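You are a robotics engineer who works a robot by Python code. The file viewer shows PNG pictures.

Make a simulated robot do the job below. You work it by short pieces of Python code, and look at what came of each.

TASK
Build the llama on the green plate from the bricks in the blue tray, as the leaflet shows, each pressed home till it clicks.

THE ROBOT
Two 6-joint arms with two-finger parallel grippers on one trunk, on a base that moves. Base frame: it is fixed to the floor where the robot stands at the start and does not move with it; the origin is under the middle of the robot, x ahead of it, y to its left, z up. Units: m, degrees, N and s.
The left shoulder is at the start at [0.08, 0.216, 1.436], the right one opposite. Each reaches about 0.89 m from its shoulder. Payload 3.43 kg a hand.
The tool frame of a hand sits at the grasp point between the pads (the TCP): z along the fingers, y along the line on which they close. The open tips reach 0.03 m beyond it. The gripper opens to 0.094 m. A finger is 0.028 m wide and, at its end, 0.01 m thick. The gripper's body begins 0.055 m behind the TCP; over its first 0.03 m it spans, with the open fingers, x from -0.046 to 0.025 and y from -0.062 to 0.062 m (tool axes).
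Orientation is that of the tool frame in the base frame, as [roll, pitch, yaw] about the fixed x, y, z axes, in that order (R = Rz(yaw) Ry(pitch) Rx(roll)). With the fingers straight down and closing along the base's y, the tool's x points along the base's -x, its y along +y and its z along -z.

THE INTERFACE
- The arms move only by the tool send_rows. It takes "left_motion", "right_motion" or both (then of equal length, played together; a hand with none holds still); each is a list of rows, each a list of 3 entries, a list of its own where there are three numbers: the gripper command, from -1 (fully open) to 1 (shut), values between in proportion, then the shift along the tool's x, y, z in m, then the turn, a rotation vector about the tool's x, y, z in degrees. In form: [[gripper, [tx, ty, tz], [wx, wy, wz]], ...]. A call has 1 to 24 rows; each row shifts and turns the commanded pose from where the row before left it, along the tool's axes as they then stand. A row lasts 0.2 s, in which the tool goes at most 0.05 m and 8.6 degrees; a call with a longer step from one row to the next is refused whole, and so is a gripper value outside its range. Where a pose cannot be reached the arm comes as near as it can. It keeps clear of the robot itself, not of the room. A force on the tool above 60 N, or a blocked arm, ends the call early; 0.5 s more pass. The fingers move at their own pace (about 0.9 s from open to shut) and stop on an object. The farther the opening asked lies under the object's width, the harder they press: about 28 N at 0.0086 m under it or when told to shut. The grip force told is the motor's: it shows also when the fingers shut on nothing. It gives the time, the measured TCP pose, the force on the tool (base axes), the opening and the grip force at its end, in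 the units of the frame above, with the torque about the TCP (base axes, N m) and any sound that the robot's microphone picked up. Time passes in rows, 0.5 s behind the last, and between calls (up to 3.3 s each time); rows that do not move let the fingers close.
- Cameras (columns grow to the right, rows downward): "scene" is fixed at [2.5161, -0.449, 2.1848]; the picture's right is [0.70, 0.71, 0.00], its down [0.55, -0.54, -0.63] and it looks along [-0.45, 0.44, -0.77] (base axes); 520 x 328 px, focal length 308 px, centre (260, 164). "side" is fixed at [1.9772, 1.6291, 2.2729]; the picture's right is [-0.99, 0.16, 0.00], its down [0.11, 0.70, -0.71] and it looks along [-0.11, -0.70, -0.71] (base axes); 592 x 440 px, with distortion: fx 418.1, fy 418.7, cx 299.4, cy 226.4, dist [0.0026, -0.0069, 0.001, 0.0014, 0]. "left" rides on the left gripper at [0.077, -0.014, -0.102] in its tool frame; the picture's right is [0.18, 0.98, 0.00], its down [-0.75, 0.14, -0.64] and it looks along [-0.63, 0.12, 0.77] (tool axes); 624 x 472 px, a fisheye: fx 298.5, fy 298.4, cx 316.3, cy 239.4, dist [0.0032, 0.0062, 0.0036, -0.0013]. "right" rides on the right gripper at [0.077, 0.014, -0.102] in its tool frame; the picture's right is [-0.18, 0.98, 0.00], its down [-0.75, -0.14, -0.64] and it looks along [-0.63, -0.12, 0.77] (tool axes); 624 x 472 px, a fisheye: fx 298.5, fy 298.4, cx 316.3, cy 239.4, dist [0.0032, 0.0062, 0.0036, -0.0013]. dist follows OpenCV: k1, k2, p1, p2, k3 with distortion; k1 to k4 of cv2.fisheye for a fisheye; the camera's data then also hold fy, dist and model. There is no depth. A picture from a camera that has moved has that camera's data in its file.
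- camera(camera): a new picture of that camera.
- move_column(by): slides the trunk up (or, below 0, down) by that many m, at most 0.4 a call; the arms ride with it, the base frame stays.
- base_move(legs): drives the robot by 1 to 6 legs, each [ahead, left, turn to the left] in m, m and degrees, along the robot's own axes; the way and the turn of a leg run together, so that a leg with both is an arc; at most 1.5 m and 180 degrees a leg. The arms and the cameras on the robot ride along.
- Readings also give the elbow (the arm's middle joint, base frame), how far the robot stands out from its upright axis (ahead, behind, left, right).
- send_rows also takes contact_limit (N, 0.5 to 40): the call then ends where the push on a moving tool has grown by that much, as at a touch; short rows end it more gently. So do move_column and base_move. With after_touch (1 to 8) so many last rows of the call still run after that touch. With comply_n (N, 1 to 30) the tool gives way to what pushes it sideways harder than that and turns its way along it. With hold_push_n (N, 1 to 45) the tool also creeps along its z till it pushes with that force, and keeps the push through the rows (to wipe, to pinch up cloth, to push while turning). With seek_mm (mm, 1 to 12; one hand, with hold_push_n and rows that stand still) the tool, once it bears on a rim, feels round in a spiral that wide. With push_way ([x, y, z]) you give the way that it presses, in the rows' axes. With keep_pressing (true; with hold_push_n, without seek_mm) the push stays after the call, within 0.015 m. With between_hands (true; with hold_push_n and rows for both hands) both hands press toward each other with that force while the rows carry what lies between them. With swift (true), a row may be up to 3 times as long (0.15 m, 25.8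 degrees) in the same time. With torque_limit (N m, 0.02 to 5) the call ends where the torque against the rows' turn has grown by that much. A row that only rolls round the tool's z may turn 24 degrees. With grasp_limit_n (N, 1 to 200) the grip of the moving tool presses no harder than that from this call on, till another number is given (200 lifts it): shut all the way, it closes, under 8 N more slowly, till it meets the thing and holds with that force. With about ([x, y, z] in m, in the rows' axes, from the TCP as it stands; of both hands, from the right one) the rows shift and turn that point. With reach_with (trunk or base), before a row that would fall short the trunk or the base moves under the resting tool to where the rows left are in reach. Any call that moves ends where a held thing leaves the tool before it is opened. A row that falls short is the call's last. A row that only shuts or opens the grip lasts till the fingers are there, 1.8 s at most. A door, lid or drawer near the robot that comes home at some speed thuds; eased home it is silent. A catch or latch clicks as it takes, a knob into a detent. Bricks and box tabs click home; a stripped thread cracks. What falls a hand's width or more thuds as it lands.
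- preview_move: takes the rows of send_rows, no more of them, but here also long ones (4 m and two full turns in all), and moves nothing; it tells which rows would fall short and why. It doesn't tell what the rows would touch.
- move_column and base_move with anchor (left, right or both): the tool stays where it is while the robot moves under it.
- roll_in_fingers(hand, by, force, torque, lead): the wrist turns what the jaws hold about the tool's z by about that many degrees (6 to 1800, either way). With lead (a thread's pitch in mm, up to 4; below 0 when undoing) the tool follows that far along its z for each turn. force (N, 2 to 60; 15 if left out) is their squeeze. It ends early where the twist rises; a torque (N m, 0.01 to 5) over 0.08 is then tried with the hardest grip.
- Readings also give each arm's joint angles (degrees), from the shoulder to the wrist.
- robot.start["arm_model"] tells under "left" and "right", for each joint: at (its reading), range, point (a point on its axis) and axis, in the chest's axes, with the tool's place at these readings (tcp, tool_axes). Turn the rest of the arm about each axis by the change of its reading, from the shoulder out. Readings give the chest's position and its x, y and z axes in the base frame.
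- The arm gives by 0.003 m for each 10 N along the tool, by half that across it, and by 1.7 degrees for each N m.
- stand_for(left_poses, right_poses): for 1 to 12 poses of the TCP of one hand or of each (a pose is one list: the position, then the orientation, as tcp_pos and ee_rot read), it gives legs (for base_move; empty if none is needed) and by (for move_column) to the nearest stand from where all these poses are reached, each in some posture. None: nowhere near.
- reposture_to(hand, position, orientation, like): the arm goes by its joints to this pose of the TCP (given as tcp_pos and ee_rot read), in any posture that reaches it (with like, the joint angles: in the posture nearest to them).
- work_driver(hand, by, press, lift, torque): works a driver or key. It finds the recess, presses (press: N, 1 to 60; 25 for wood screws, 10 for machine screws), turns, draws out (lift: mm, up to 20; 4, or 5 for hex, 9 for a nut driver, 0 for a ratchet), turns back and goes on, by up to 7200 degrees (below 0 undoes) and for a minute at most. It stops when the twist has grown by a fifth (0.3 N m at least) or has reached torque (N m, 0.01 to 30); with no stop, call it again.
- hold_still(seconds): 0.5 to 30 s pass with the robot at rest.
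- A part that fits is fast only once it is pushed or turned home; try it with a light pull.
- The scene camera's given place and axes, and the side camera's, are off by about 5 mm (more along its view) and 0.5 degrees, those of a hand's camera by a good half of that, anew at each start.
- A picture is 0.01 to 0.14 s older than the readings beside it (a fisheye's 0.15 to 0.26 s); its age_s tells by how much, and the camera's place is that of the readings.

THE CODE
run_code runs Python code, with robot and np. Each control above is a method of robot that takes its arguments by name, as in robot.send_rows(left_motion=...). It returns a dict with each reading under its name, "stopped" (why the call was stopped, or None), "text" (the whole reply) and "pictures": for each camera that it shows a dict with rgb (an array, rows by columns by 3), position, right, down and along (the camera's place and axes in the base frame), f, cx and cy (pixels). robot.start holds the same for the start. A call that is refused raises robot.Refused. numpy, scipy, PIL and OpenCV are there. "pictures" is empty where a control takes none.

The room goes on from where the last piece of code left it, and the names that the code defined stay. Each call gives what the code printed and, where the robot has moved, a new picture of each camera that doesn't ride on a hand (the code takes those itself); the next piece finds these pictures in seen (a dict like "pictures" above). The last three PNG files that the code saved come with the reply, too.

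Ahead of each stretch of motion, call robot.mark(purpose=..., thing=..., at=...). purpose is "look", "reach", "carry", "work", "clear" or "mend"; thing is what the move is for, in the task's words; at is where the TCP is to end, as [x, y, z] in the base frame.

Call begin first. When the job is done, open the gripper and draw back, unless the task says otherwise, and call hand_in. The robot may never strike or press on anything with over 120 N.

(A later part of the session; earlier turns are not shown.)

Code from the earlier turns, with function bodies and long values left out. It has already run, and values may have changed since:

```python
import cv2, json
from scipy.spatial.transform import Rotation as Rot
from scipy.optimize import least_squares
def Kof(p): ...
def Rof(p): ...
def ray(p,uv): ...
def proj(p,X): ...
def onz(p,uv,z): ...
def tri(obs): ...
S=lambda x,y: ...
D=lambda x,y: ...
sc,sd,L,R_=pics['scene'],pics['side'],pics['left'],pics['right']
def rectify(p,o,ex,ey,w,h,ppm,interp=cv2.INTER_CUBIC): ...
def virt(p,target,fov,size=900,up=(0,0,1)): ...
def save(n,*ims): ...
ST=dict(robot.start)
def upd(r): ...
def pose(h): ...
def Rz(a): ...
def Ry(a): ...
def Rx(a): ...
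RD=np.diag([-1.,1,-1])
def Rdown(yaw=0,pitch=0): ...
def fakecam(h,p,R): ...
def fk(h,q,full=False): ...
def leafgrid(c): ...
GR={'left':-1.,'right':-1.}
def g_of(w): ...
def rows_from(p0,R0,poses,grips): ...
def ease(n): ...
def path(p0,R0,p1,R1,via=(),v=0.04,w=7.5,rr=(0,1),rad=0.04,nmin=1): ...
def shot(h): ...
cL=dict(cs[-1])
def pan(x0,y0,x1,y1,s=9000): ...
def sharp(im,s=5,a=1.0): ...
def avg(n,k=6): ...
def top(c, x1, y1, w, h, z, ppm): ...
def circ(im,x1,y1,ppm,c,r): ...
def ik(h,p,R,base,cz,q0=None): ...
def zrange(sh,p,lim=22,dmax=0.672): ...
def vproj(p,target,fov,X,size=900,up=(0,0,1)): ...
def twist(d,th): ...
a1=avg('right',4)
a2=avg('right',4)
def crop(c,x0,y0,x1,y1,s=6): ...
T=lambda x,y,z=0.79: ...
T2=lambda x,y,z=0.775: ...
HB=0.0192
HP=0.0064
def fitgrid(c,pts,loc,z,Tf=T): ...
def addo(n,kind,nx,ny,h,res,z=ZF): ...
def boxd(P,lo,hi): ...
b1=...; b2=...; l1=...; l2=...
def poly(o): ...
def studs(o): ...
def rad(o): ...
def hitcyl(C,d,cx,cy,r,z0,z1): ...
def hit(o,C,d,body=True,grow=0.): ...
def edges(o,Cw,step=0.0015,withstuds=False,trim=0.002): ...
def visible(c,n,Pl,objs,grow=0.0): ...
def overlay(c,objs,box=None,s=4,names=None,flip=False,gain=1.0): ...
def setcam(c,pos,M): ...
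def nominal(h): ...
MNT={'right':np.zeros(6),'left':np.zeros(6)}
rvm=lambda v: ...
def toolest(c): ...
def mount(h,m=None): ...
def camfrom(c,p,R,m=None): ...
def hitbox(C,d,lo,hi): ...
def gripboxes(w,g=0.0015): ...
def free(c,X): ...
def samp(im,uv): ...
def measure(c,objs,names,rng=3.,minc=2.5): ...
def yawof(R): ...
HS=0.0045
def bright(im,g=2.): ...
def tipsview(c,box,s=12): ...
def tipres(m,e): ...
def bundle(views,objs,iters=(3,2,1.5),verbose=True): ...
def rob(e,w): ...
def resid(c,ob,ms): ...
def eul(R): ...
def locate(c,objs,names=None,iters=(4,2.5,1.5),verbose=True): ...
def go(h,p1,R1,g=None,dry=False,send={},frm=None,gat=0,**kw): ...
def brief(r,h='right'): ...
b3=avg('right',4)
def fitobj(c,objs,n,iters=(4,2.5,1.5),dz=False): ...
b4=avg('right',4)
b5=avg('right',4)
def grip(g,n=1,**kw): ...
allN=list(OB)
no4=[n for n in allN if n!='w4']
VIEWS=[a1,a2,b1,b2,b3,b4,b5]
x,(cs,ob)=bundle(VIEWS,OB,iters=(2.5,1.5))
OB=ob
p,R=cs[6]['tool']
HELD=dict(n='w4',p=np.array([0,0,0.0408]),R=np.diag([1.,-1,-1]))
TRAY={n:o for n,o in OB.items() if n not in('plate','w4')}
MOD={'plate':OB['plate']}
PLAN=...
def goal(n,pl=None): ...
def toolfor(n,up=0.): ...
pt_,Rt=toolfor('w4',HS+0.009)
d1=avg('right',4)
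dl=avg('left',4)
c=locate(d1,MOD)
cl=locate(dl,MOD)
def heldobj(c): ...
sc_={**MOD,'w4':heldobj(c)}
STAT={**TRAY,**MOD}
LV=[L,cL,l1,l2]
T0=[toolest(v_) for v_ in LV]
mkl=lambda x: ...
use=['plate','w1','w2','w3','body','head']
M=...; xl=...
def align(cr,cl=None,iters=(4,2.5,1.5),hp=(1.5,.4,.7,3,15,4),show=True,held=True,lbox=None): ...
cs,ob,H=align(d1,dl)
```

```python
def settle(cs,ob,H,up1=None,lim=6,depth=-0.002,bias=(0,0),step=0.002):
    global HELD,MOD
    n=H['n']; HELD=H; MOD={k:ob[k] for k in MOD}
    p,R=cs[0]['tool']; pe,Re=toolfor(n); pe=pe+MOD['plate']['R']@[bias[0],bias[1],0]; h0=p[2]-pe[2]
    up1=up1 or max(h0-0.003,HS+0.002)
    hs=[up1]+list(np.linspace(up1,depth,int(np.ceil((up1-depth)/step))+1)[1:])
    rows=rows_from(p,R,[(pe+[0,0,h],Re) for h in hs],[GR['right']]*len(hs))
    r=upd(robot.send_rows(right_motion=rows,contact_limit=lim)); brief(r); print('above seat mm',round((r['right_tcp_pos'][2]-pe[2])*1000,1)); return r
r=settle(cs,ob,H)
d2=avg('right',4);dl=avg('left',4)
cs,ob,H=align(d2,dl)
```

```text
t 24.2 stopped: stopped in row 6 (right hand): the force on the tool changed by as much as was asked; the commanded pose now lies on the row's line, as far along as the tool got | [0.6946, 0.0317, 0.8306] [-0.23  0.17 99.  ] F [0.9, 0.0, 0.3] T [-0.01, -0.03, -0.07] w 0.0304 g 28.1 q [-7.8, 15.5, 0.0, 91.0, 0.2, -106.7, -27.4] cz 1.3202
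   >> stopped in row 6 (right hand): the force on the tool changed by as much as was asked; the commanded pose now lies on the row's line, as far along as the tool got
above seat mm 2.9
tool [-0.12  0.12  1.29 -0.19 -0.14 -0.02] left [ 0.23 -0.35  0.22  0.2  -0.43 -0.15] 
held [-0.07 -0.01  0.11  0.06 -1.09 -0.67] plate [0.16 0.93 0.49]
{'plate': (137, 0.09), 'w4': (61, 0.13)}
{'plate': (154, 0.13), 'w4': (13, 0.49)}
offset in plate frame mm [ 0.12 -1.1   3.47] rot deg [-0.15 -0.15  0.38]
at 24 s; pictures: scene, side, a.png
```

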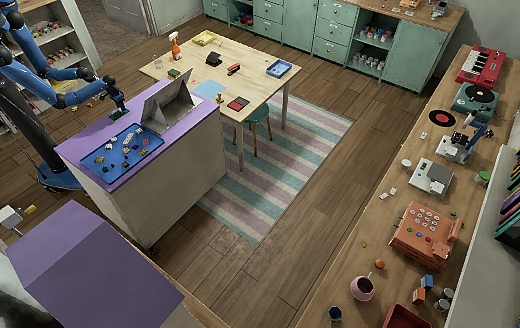

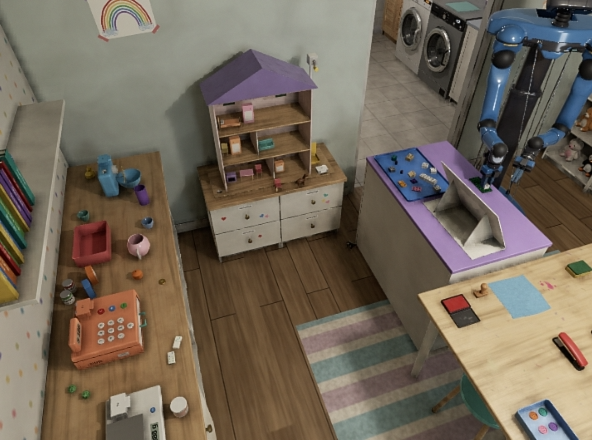

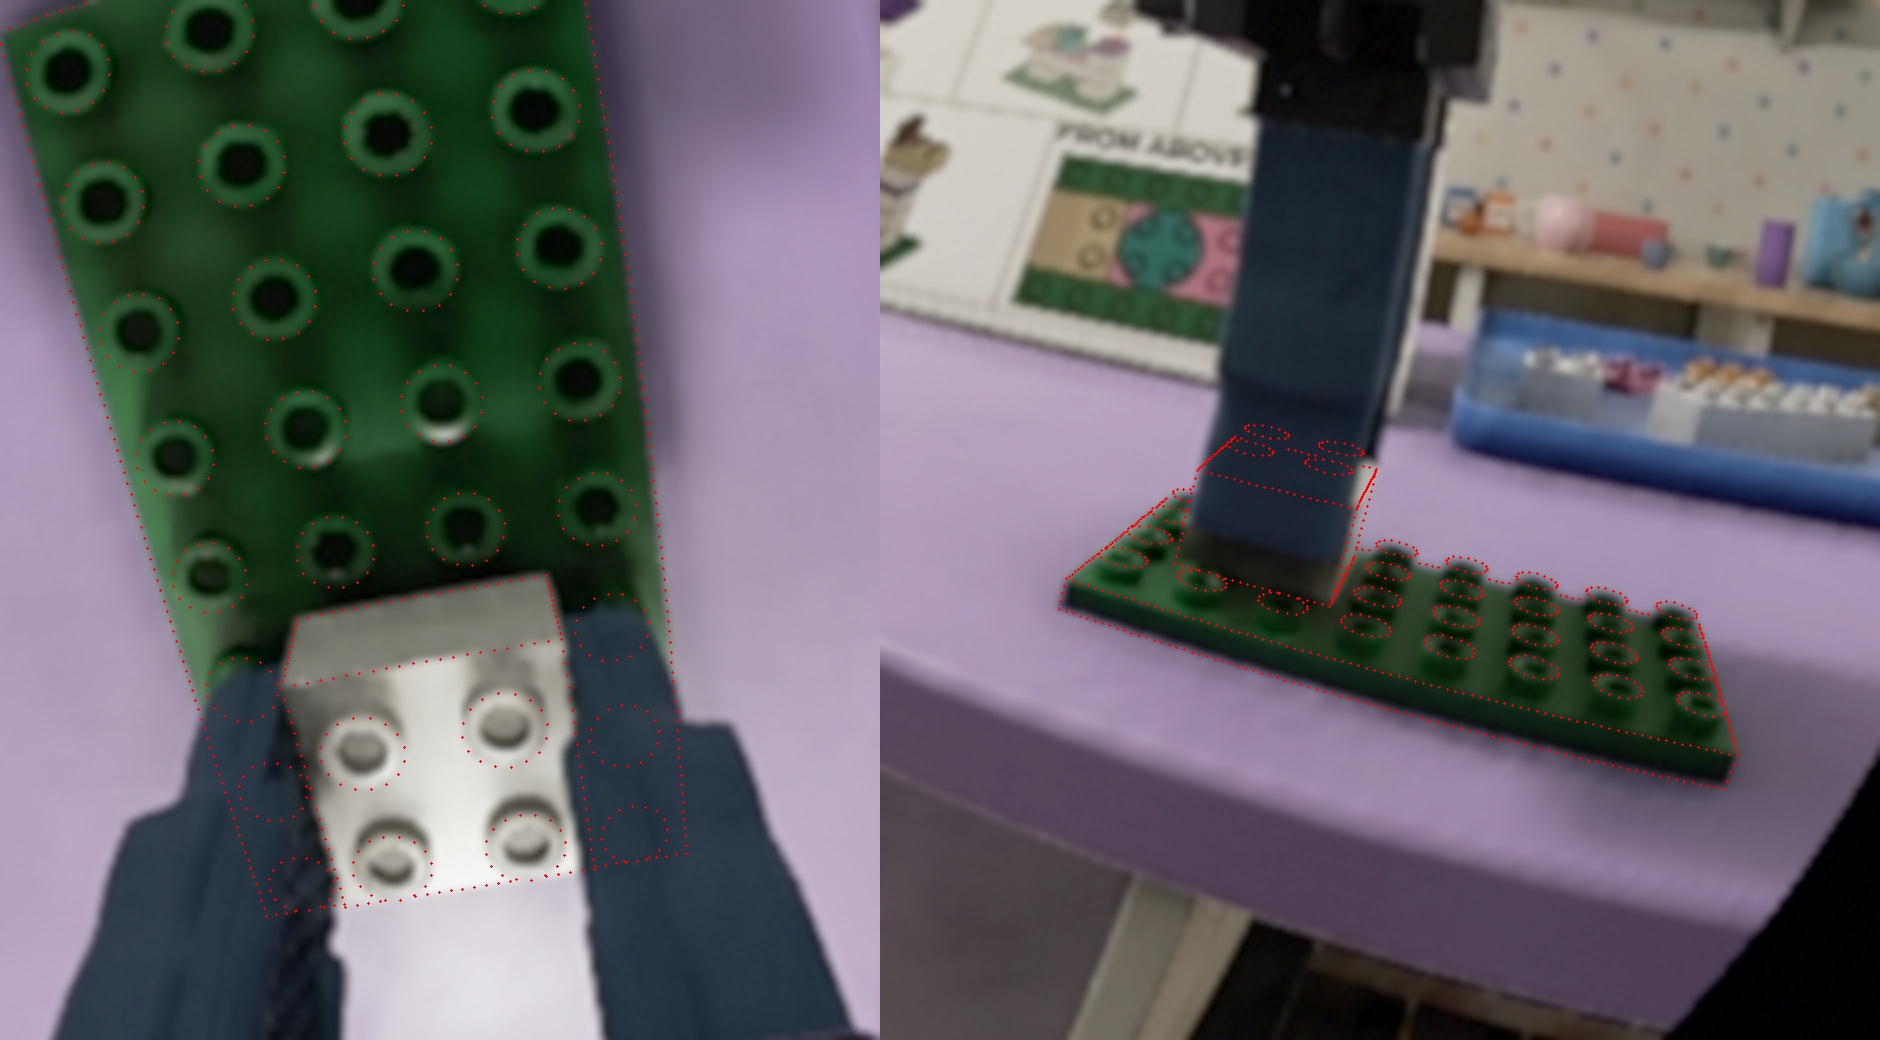

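```python
robot.mark(purpose='work',thing='white 2x2 brick (first leg)',at=toolfor('w4')[0].tolist())
r=settle(cs,ob,H,up1=0.0035,lim=25,depth=-0.008)
d3=avg('right',4);dl=avg('left',4)
cs,ob,H=align(d3,dl)
```

```text
t 25.9 stopped: None | [0.6947, 0.0305, 0.8307] [ 0.45 -0.34 98.4 ] F [-0.9, -1.5, 24.4] T [-0.04, -0.06, 0.0] w 0.0304 g 27.2 q [-7.7, 15.3, 0.0, 91.0, 0.0, -105.9, -27.0] cz 1.32
above seat mm 2.9
tool [-0.21 -0.05  0.35 -0.09 -0.03 -0.05] left [ 0.43  0.14  0.81  0.19 -0.67  0.23] 
held [ 0.    0.   -0.02  0.09 -0.21 -0.31] plate [ 0.02 -0.39 -1.37]
{'plate': (137, 0.08), 'w4': (60, 0.11)}
{'plate': (155, 0.1), 'w4': (12, 0.47)}
offset in plate frame mm [ 0.56 -0.72  3.48] rot deg [ 0.39  0.46 -0.09]
at 26 s; pictures: scene, side, a.png
```

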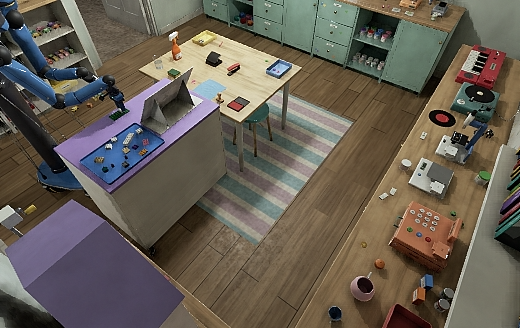

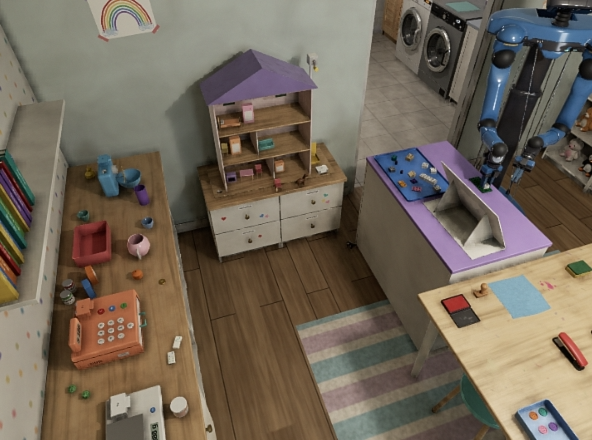

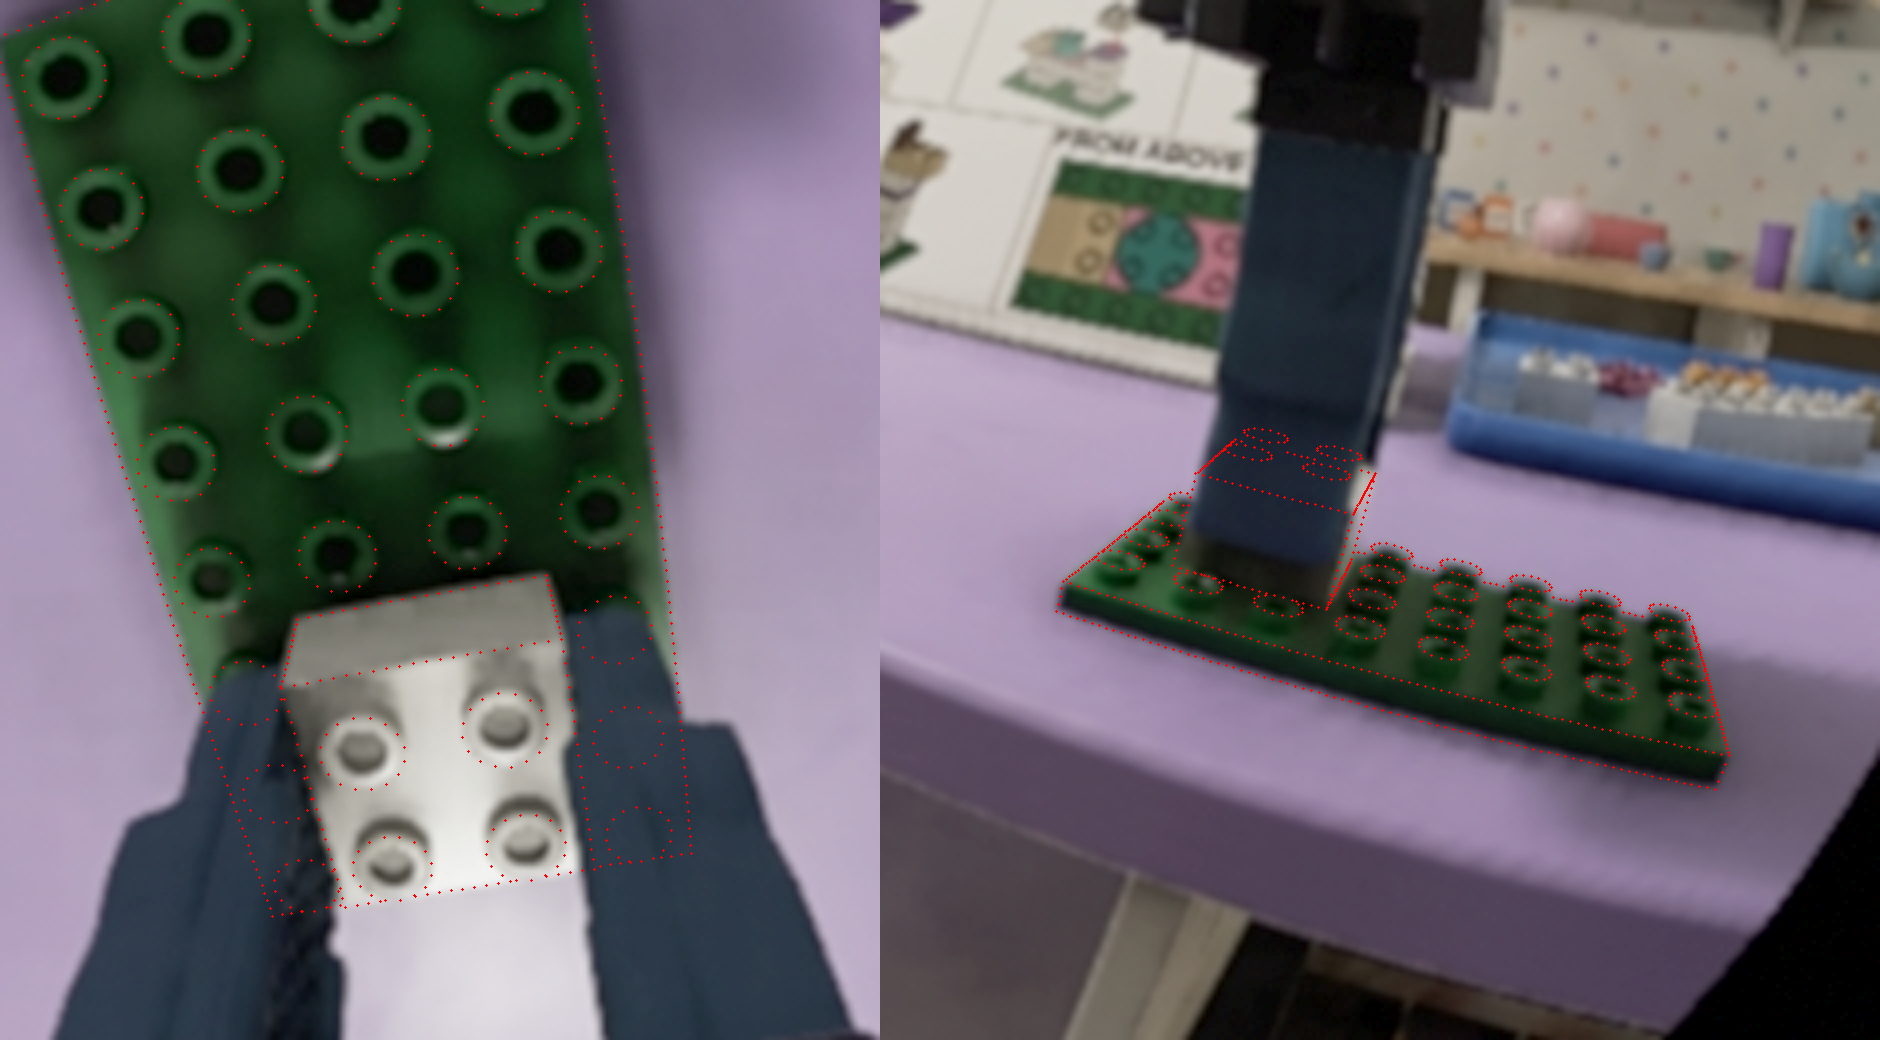

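```python
def seek(mm=2,f=30,n=2,**kw):
    r=upd(robot.send_rows(right_motion=[[GR['right'],[0,0,0],[0,0,0]]]*n,hold_push_n=f,seek_mm=mm,**kw)); brief(r); return r
HELD=H; MOD={k:ob[k] for k in MOD}
r=seek(2,30)
d4=avg('right',4);dl=avg('left',4)
cs,ob,H=align(d4,dl)
```

```text
t 43.5 stopped: stopped in row 2 (right hand): it sank and bears again, or is held from two sides; the commanded pose is now the measured one | [0.6976, 0.0324, 0.8272] [ 0.34  0.45 98.5 ] F [0.7, 0.9, 3.1] T [-0.05, 0.02, -0.01] w 0.0304 g 28.0 q [-7.2, 15.7, 0.0, 90.0, 0.5, -105.5, -27.4] cz 1.32
   >> left_mean force: [0.04, 0.02, 0.01]
   >> right_mean force: [0.05, -0.06, 8.58]
   >> the right tool went since the first touch: [0.0031, 0.0034, -0.0044]
   >> heard: click
   >> stopped in row 2 (right hand): it sank and bears again, or is held from two sides; the commanded pose is now the measured one
tool [ 0.07  0.04 -0.13 -0.07 -0.06  0.05] left [-0.31 -0.24 -0.32  0.29  0.43 -0.28] 
held [ 0.03  0.05 -0.8  -0.01 -2.87  0.71] plate [ 1.55  1.35 -0.42]
{'plate': (133, 0.09), 'w4': (57, 0.17)}
{'plate': (162, 0.14), 'w4': (16, 0.46)}
offset in plate frame mm [-0.46 -0.    0.01] rot deg [-0.34  0.62 -0.01]
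at 44 s; pictures: scene, side, a.png
```

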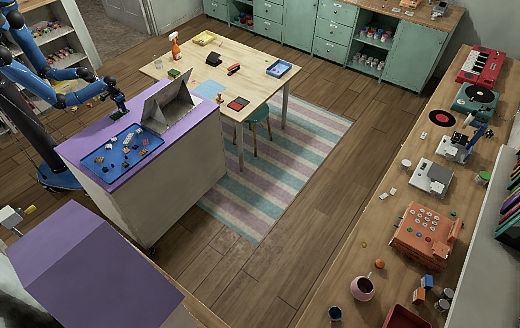

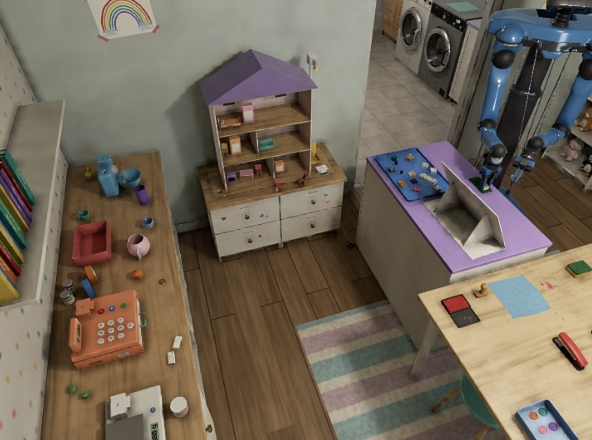

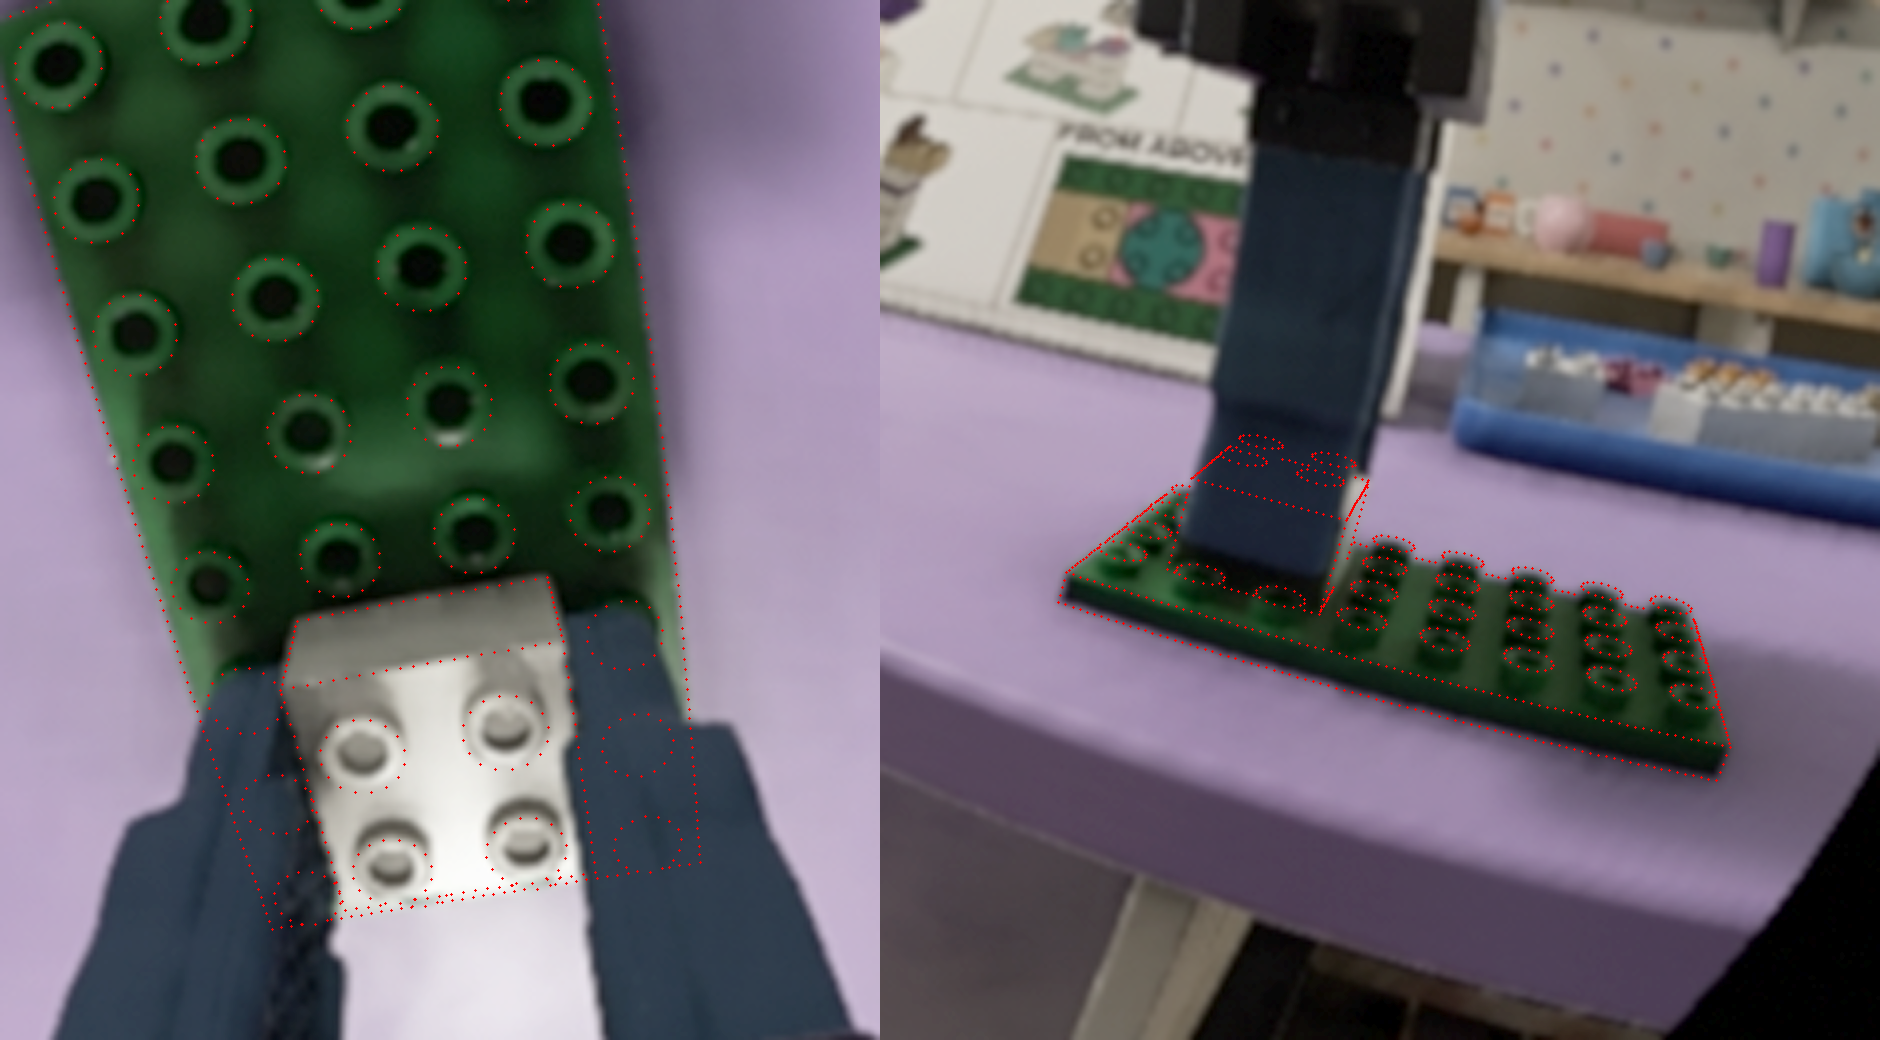

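```python
MOD={k:ob[k] for k in MOD}
def placed(n):
    o=dict(OB[n]); o['p'],o['R']=goal(n); MOD[n]=o
placed('w4'); CUR=cs[0]['tool']
def cal(c): return camfrom(c,*toolest(c))
A2,L1,CL,A1=cal(a2),cal(l1),cal(cL),cal(a1)
print(tri([(A2,(320,160)),(L1,(162,82)),(CL,(130,17))]))
print(tri([(L1,(124,251)),(CL,(132,273))]))
def wire(im,c,p,R,lo,hi,f):
    for a in range(3):
        for u in(0,1):
            for v_ in(0,1):
                P=np.zeros((8,3));P[:,a]=np.linspace(lo[a],hi[a],8);P[:,(a+1)%3]=(lo,hi)[u][(a+1)%3];P[:,(a+2)%3]=(lo,hi)[v_][(a+2)%3]
                cv2.polylines(im,[f(P@R.T+p).astype(np.int32)],False,(255,255,0),1)
p,R=CUR; ims=[]
for n_ in('scene','side'):
    c=avg(n_,4); tg=p+[0,0,.1]; im=np.ascontiguousarray(bright(virt(c,tg,12),1.5)); wire(im,c,p,R,(-.046,-.062,-.085),(.025,.062,-.055),lambda X:vproj(c,tg,12,X)); ims.append(im)
save('a.png',*ims)
save('b.png',crop(a2,230,140,350,300,6),crop(l1,100,60,200,270,5),crop(cL,100,0,180,290,4))
```

```text
(array([0.8847, 0.0537, 0.7842]), [array([0.3, 1.8]), array([-0.2, -0.9]), array([-0.9, -0.2])])
(array([1.0265, 0.0823, 1.0462]), [array([-0.1,  0.9]), array([ 0.2, -1.3])])
at 44 s; pictures: a.png, b.png
```

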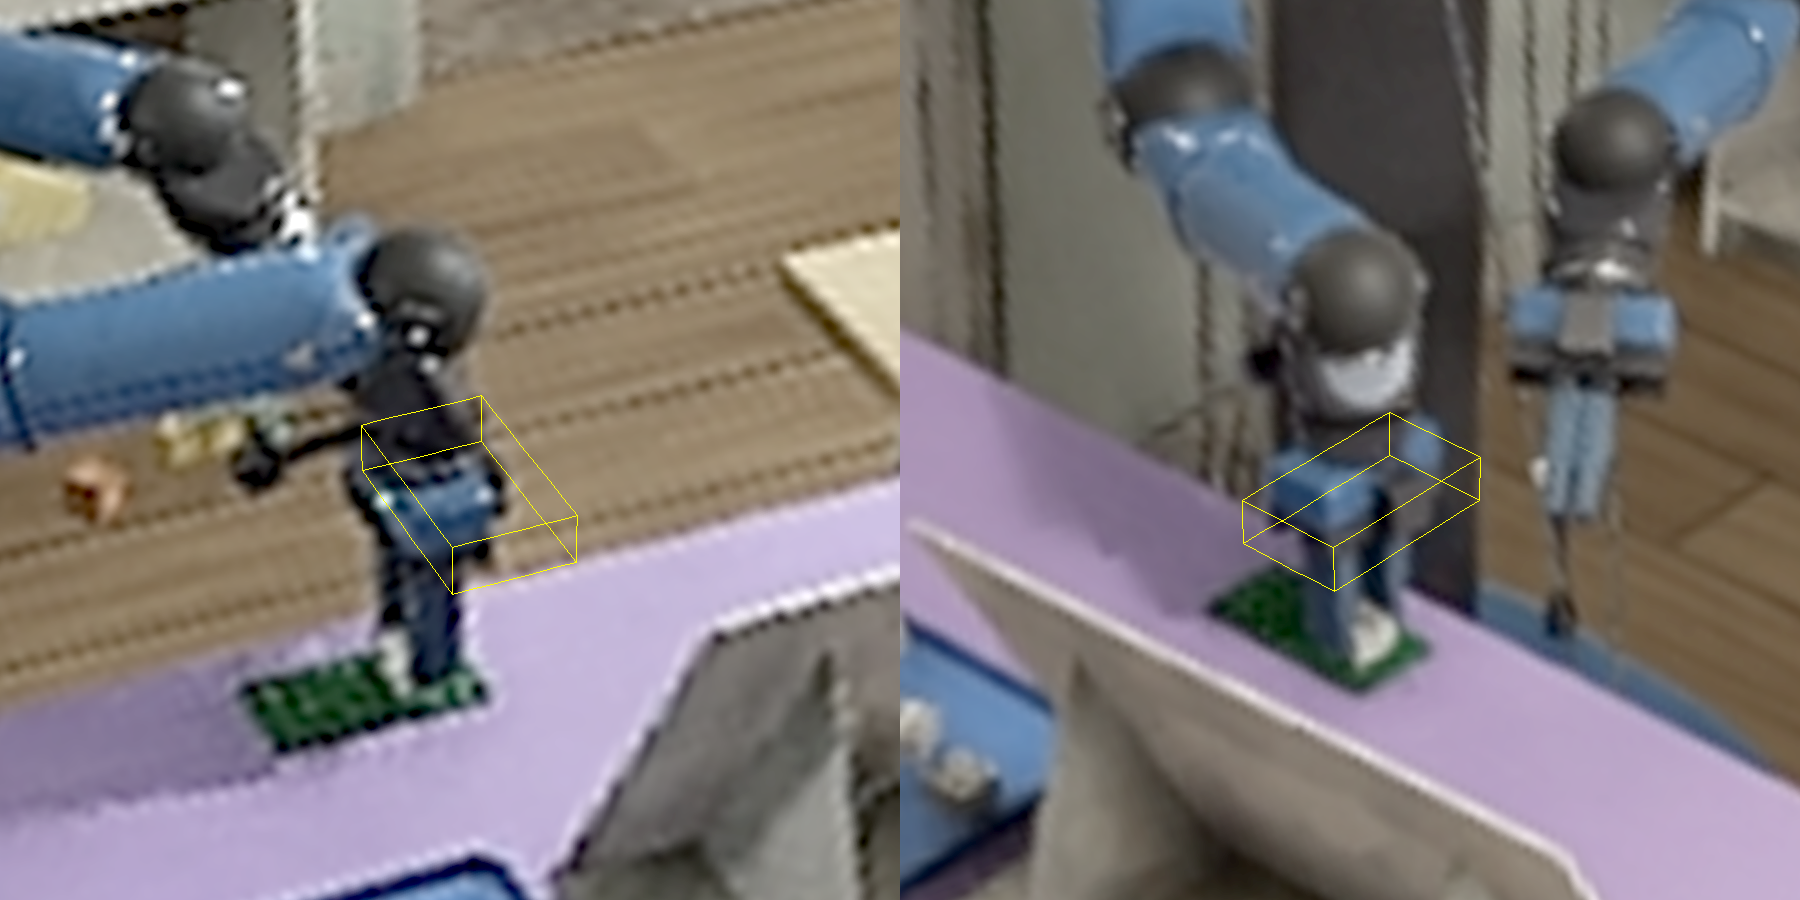

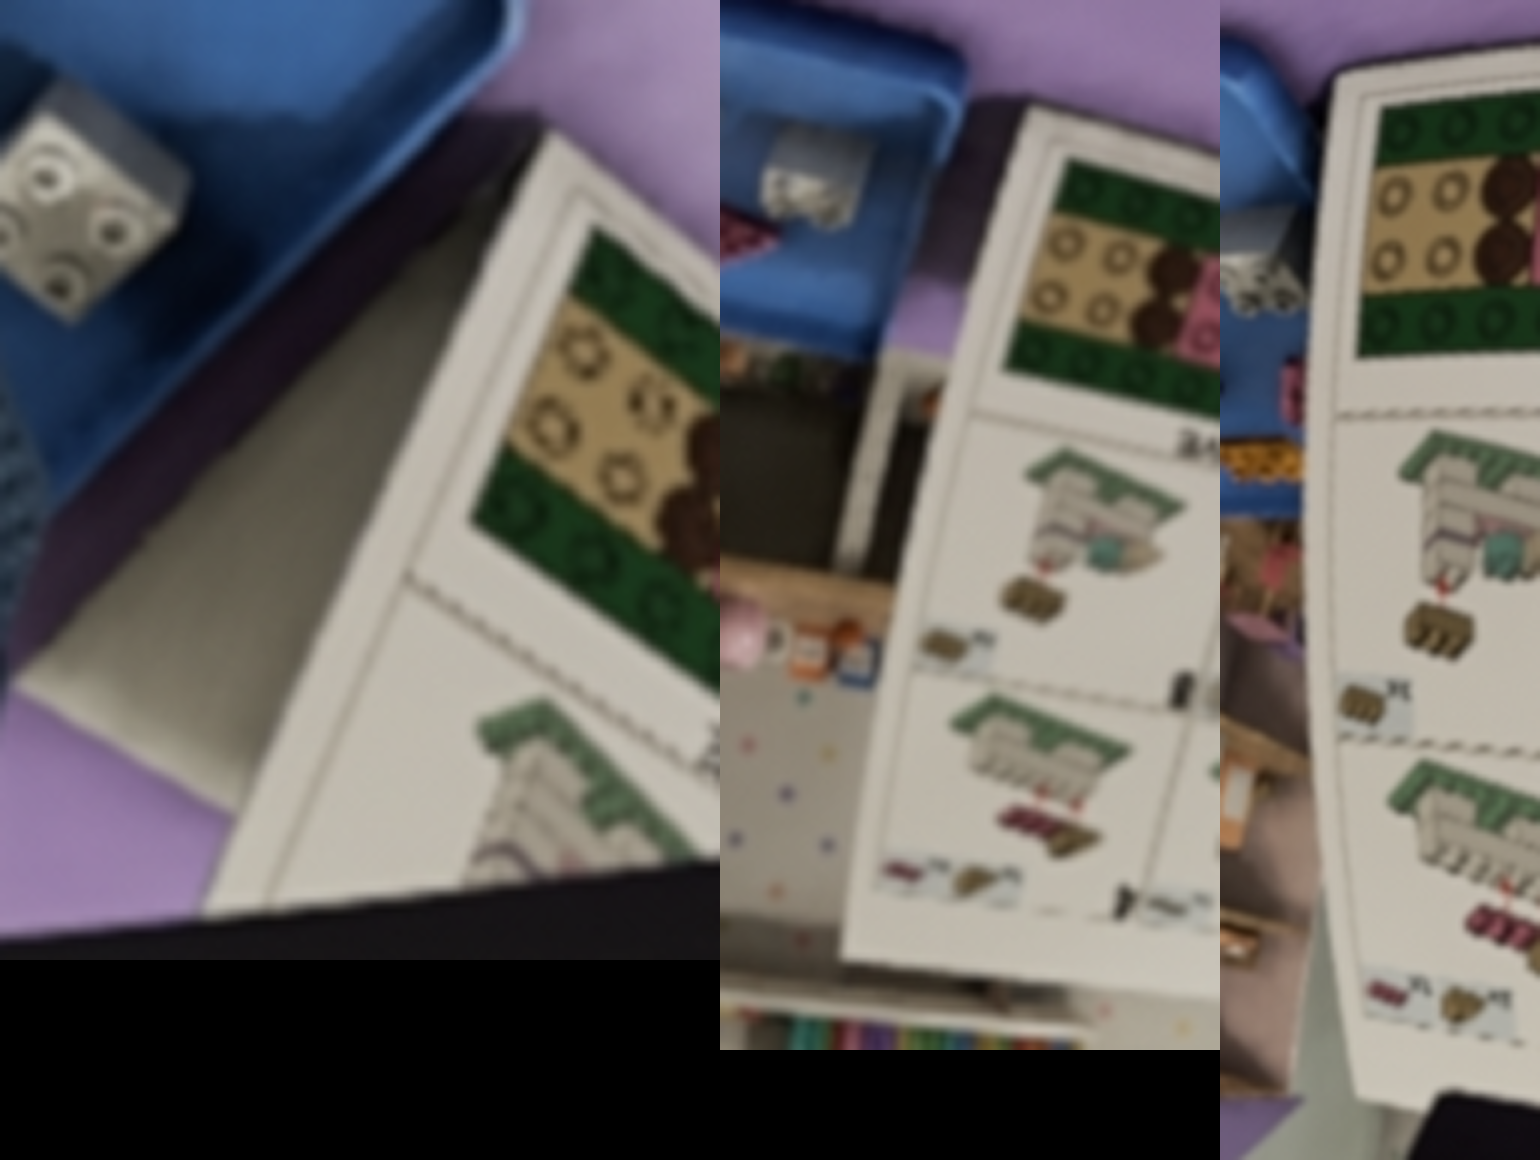

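```python
def gpose(n,dy,tip,dx=0.):
    o=TRAY[n]; R=Rdown(yawof(o['R'])+dy); return o['p']+o['R']@[dx,0,0]+[0,0,0.03+tip],R
def release(thing,w=0.046):
    robot.mark(purpose='clear',thing=thing,at=[float(v) for v in ST['right_tcp_pos']]); return grip(g_of(w))
def look_tray(n,box=(150,0,500,290)):
    b=avg('right',4); b['use']=list(TRAY); VIEWS.append(b)
    c=locate(b,TRAY,[k for k in TRAY if k!=n]); o=fitobj(c,TRAY,n)
    if o['med']<.45 and o['cnt']>25: TRAY[n]=o
    p,R=c['tool']; print('in tool mm',(R.T@(o['p']-p)*1000).round(1))
    save('a.png',overlay(c,TRAY,box,4,gain=1.3)); return c,o
release('white 2x2 brick (first leg)')
pg,Rg=gpose('w1',90,0.008)
robot.mark(purpose='reach',thing='white 2x2 brick (second leg)',at=pg.tolist())
p,R=CUR
r=go('right',pg+[0,0,.03],Rg,frm=CUR,via=[np.r_[p[:2],0.872],[0.86,0.0,0.87],np.r_[pg[:2],0.868]],rr=(.15,.8),rad=.025)
c,o=look_tray('w1',(150,0,620,290)); dl=avg('left',4)
save('b.png',bright(crop(dl,20,0,270,200,5),1.3)[::-1,::-1])
```

```text
t 44.4 stopped: None | [0.6973, 0.0343, 0.8241] [ 0.35  0.36 98.6 ] F [0.7, 0.0, -0.4] T [-0.03, -0.01, 0.02] w 0.0453 g 0.1 q [-7.2, 15.6, 0.0, 89.8, 0.5, -105.3, -27.4] cz 1.3202
   >> left_mean force: [-0.01, 0.07, -0.11]
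   >> right_mean force: [-0.06, -0.35, 1.51]
t 46.7 stopped: None | [0.9596, 0.0057, 0.8471] [-0.02  0.2  97.1 ] F [-0.2, -0.8, -0.3] T [0.01, 0.03, 0.0] w 0.0453 g 0.0 q [19.4, 37.5, 0.0, 58.7, 0.1, -96.3, -52.7] cz 1.3203
locate [0.9601 0.006  0.849 ] [-0.12  0.1  97.1 ] corr [ 0.54  0.37  1.75 -1.47 -0.73 -0.54] n 342 med 0.124
fit w1 [0.9607 0.0059 0.7835] 6.83 moved [ 0.15  0.13 -0.29 -0.  ] n 116 med 0.206
in tool mm [ 0.1 -0.7 65.6]
at 47 s; pictures: scene, side, a.png, b.png
```

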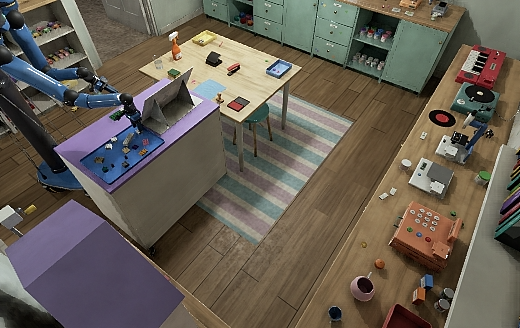

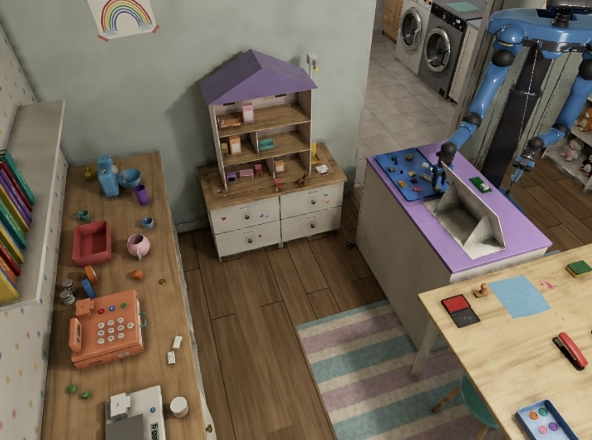

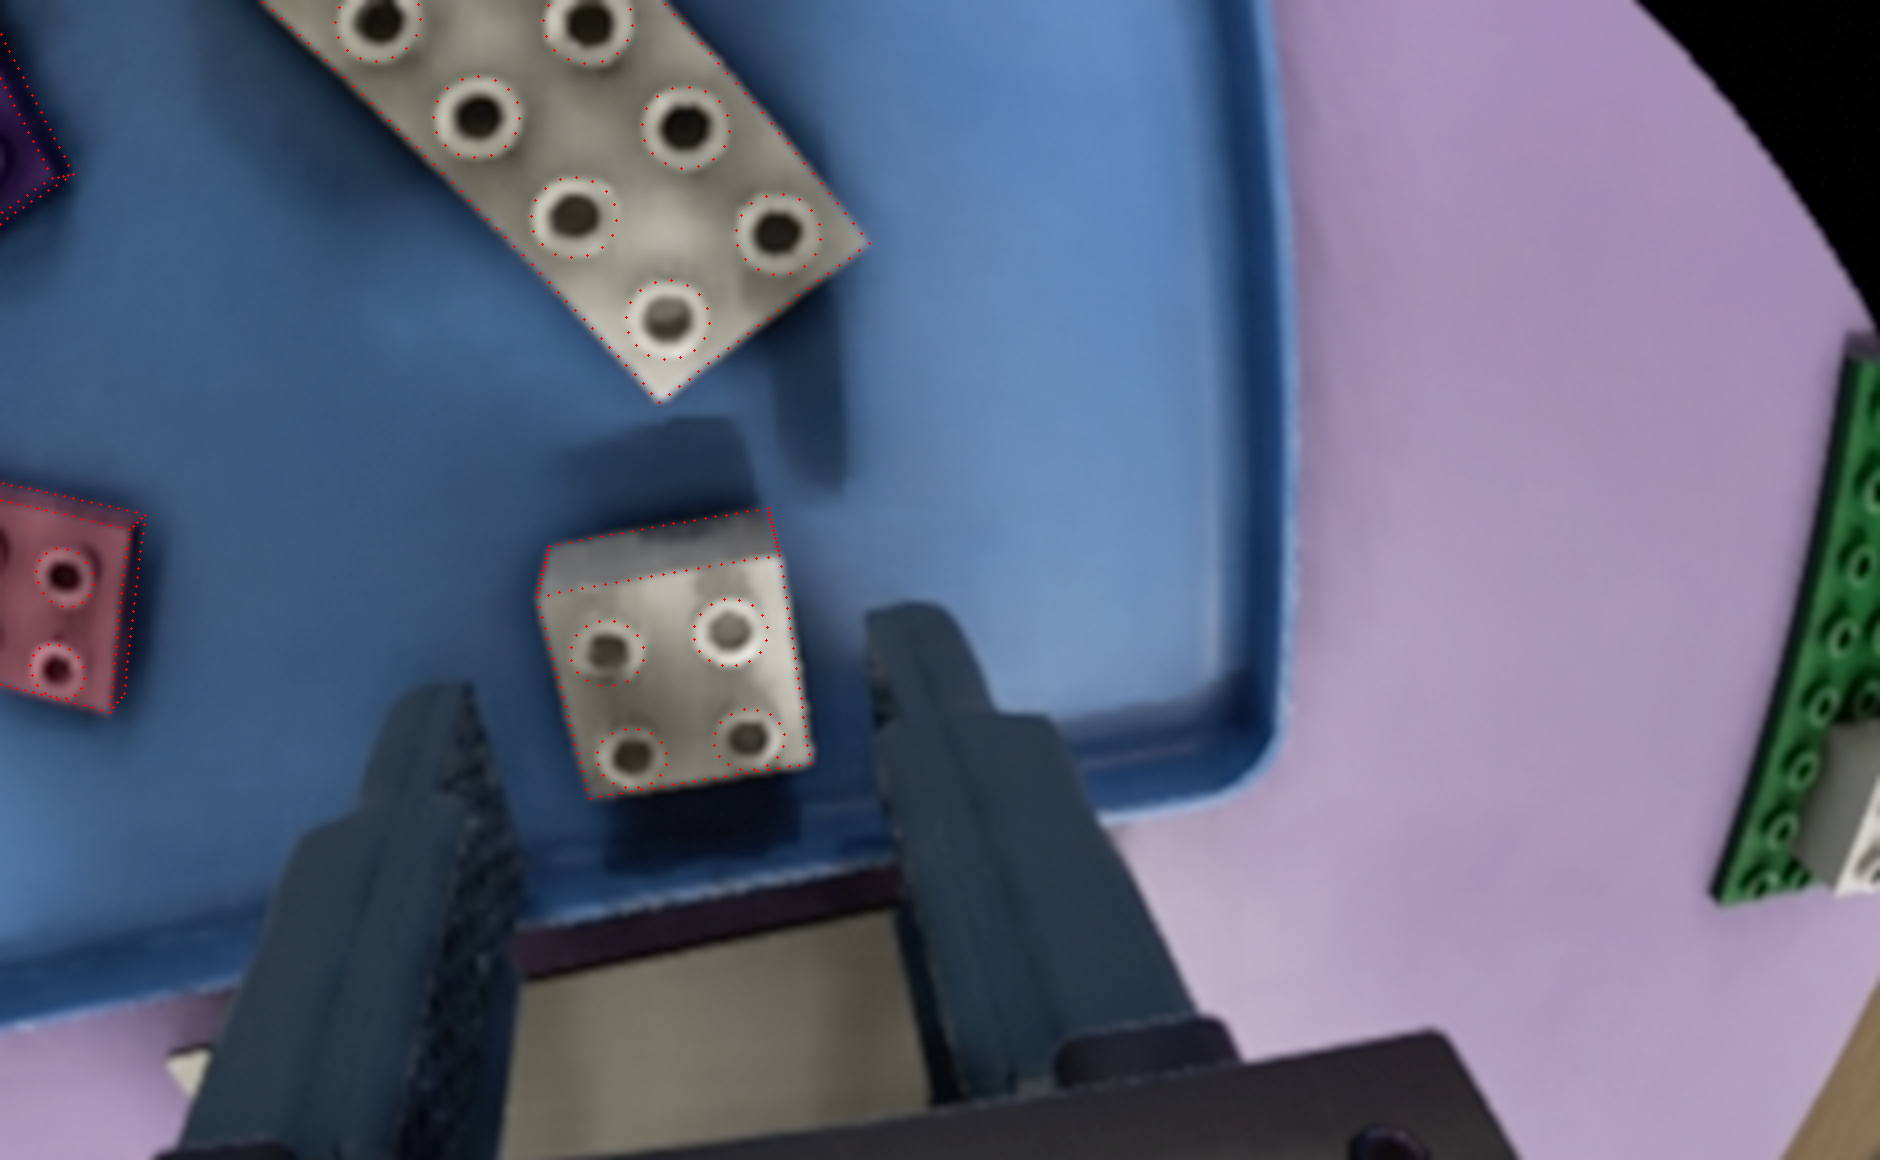

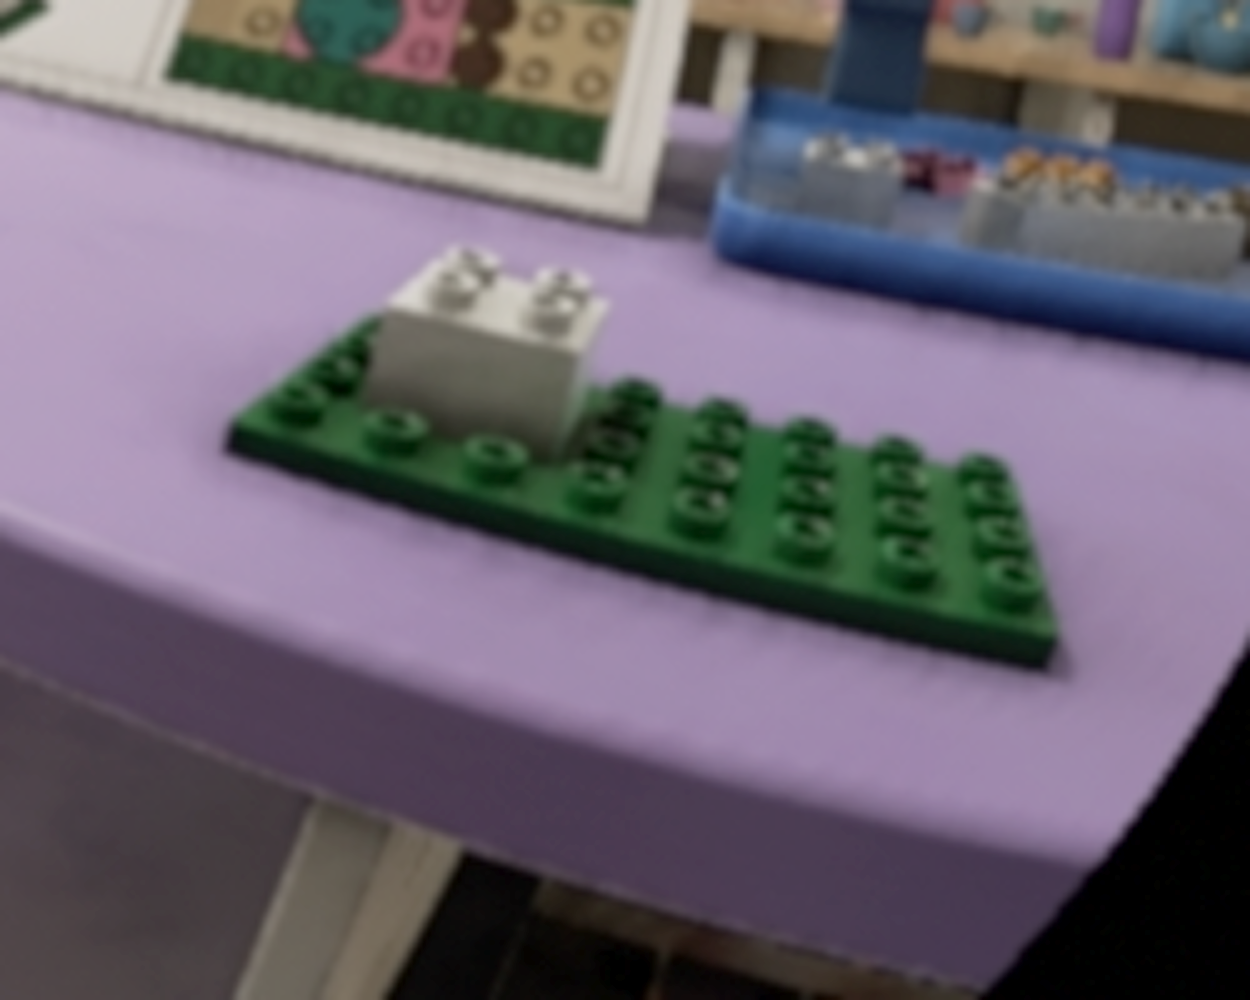

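```python
def pick(n,dy,tip,c,dx=0.,lim=6,tol=.003):
    global HELD,CUR
    pg,Rg=gpose(n,dy,tip,dx)
    r=go('right',pg,Rg,frm=c['tool'],v=0.01,send=dict(contact_limit=lim),via=[pg+[0,0,(c['tool'][0][2]-pg[2])*.7]],rad=.004,rr=(0,.4))
    c,o=look_tray(n); pg,Rg=gpose(n,dy,tip,dx); p,R=c['tool']
    if r['stopped'] or o['med']>=.45 or o['cnt']<=25 or np.linalg.norm((pg-p)[:2])>tol: raise RuntimeError('check before gripping')
    grip(1.0)
    b=avg('right',4); o=TRAY.pop(n); c2=locate(b,TRAY) ; CUR=c2['tool']
    Rh=RD.T@Rz(-dy); ph=R.T@(o['p']-p); ph[1]=0; ph[2]=(ph[2]+CUR[0][2]-o['p'][2])/2
    HELD=dict(n=n,p=ph,R=Rh); print('held',ph); return b
def carry(n,thing,zc,up=HS+0.007,short=0.002,via=(),off=(0,0,0)):
    p,R=CUR; pt_,Rt=toolfor(n,up); d=(p-pt_)*[1,1,0]; pt_=pt_+short*d/np.linalg.norm(d)+MOD['plate']['R']@np.array(off,float)
    robot.mark(purpose='carry',thing=thing,at=toolfor(n)[0].tolist())
    vs=([np.r_[p[:2],zc]] if zc>p[2]+.005 else [])+list(via)+[np.r_[pt_[:2],max(zc-.005,pt_[2]+.008)]]
    return go('right',pt_,Rt,frm=CUR,via=vs,rr=(.1,.9),rad=.025)
def look(**kw):
    global dr,dl,cs,ob,H
    dr=avg('right',4);dl=avg('left',4); cs,ob,H=align(dr,dl,**kw)
pick('w1',90,0.008,c)
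HELD['R']=np.diag([1.,-1,-1])
carry('w1','white 2x2 brick (second leg)',0.862)
look()
```

```text
t 48.3 stopped: None | [0.9613, 0.0053, 0.82] [-0.01  0.1  97.1 ] F [-1.3, -0.1, -0.1] T [-0.04, -0.01, 0.01] w 0.0453 g 0.0 q [19.4, 38.1, 0.0, 52.8, 0.1, -91.0, -52.7] cz 1.3203
locate [0.9609 0.0057 0.8208] [-0.13 -0.02 97.09] corr [ 0.26  0.18  0.59 -1.19 -1.65 -0.84] n 293 med 0.128
fit w1 [0.9607 0.0059 0.7835] 6.81 moved [ 0.02  0.   -0.02 -0.  ] n 106 med 0.232
in tool mm [-0.4  0.2 37.4]
t 49.0 stopped: None | [0.9615, 0.0055, 0.82] [-0.12  0.19 97.1 ] F [0.4, -0.2, -0.6] T [0.0, -0.01, 0.02] w 0.0304 g 27.9 q [19.4, 38.2, 0.0, 52.6, 0.0, -91.0, -52.7] cz 1.3202
   >> left_mean force: [-0.03, -0.13, 0.0]
   >> right_mean force: [-0.05, -0.13, 0.18]
locate [0.961  0.0064 0.8202] [-0.2   0.02 97.09] corr [ 0.21  0.78 -0.12 -1.16 -1.93 -0.85] n 291 med 0.145
held [-0.0004  0.      0.0371]
t 51.6 stopped: None | [0.7072, -0.0295, 0.8377] [ 0.2   0.03 98.6 ] F [0.4, -0.2, -0.3] T [0.0, -0.01, 0.01] w 0.0304 g 28.0 q [-3.2, 7.5, 0.0, 103.1, 0.1, -110.4, -31.5] cz 1.3203
tool [ 0.14  0.25  0.47 -0.06 -0.12  0.13] left [-0.26 -0.49  0.35  1.02  0.1  -0.64] 
held [ 0.04 -0.18 -0.04 -0.75 -1.38  1.35] plate [-0.27 -0.3   1.45]
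{'plate': (46, 0.13), 'w4': (36, 0.1), 'w1': (56, 0.12)}
{'plate': (206, 0.17), 'w4': (38, 0.21), 'w1': (18, 0.71)}
offset in plate frame mm [-0.94  0.79 14.23] rot deg [ 0.06  0.32 -0.13]
at 52 s; pictures: scene, side, a.png
```

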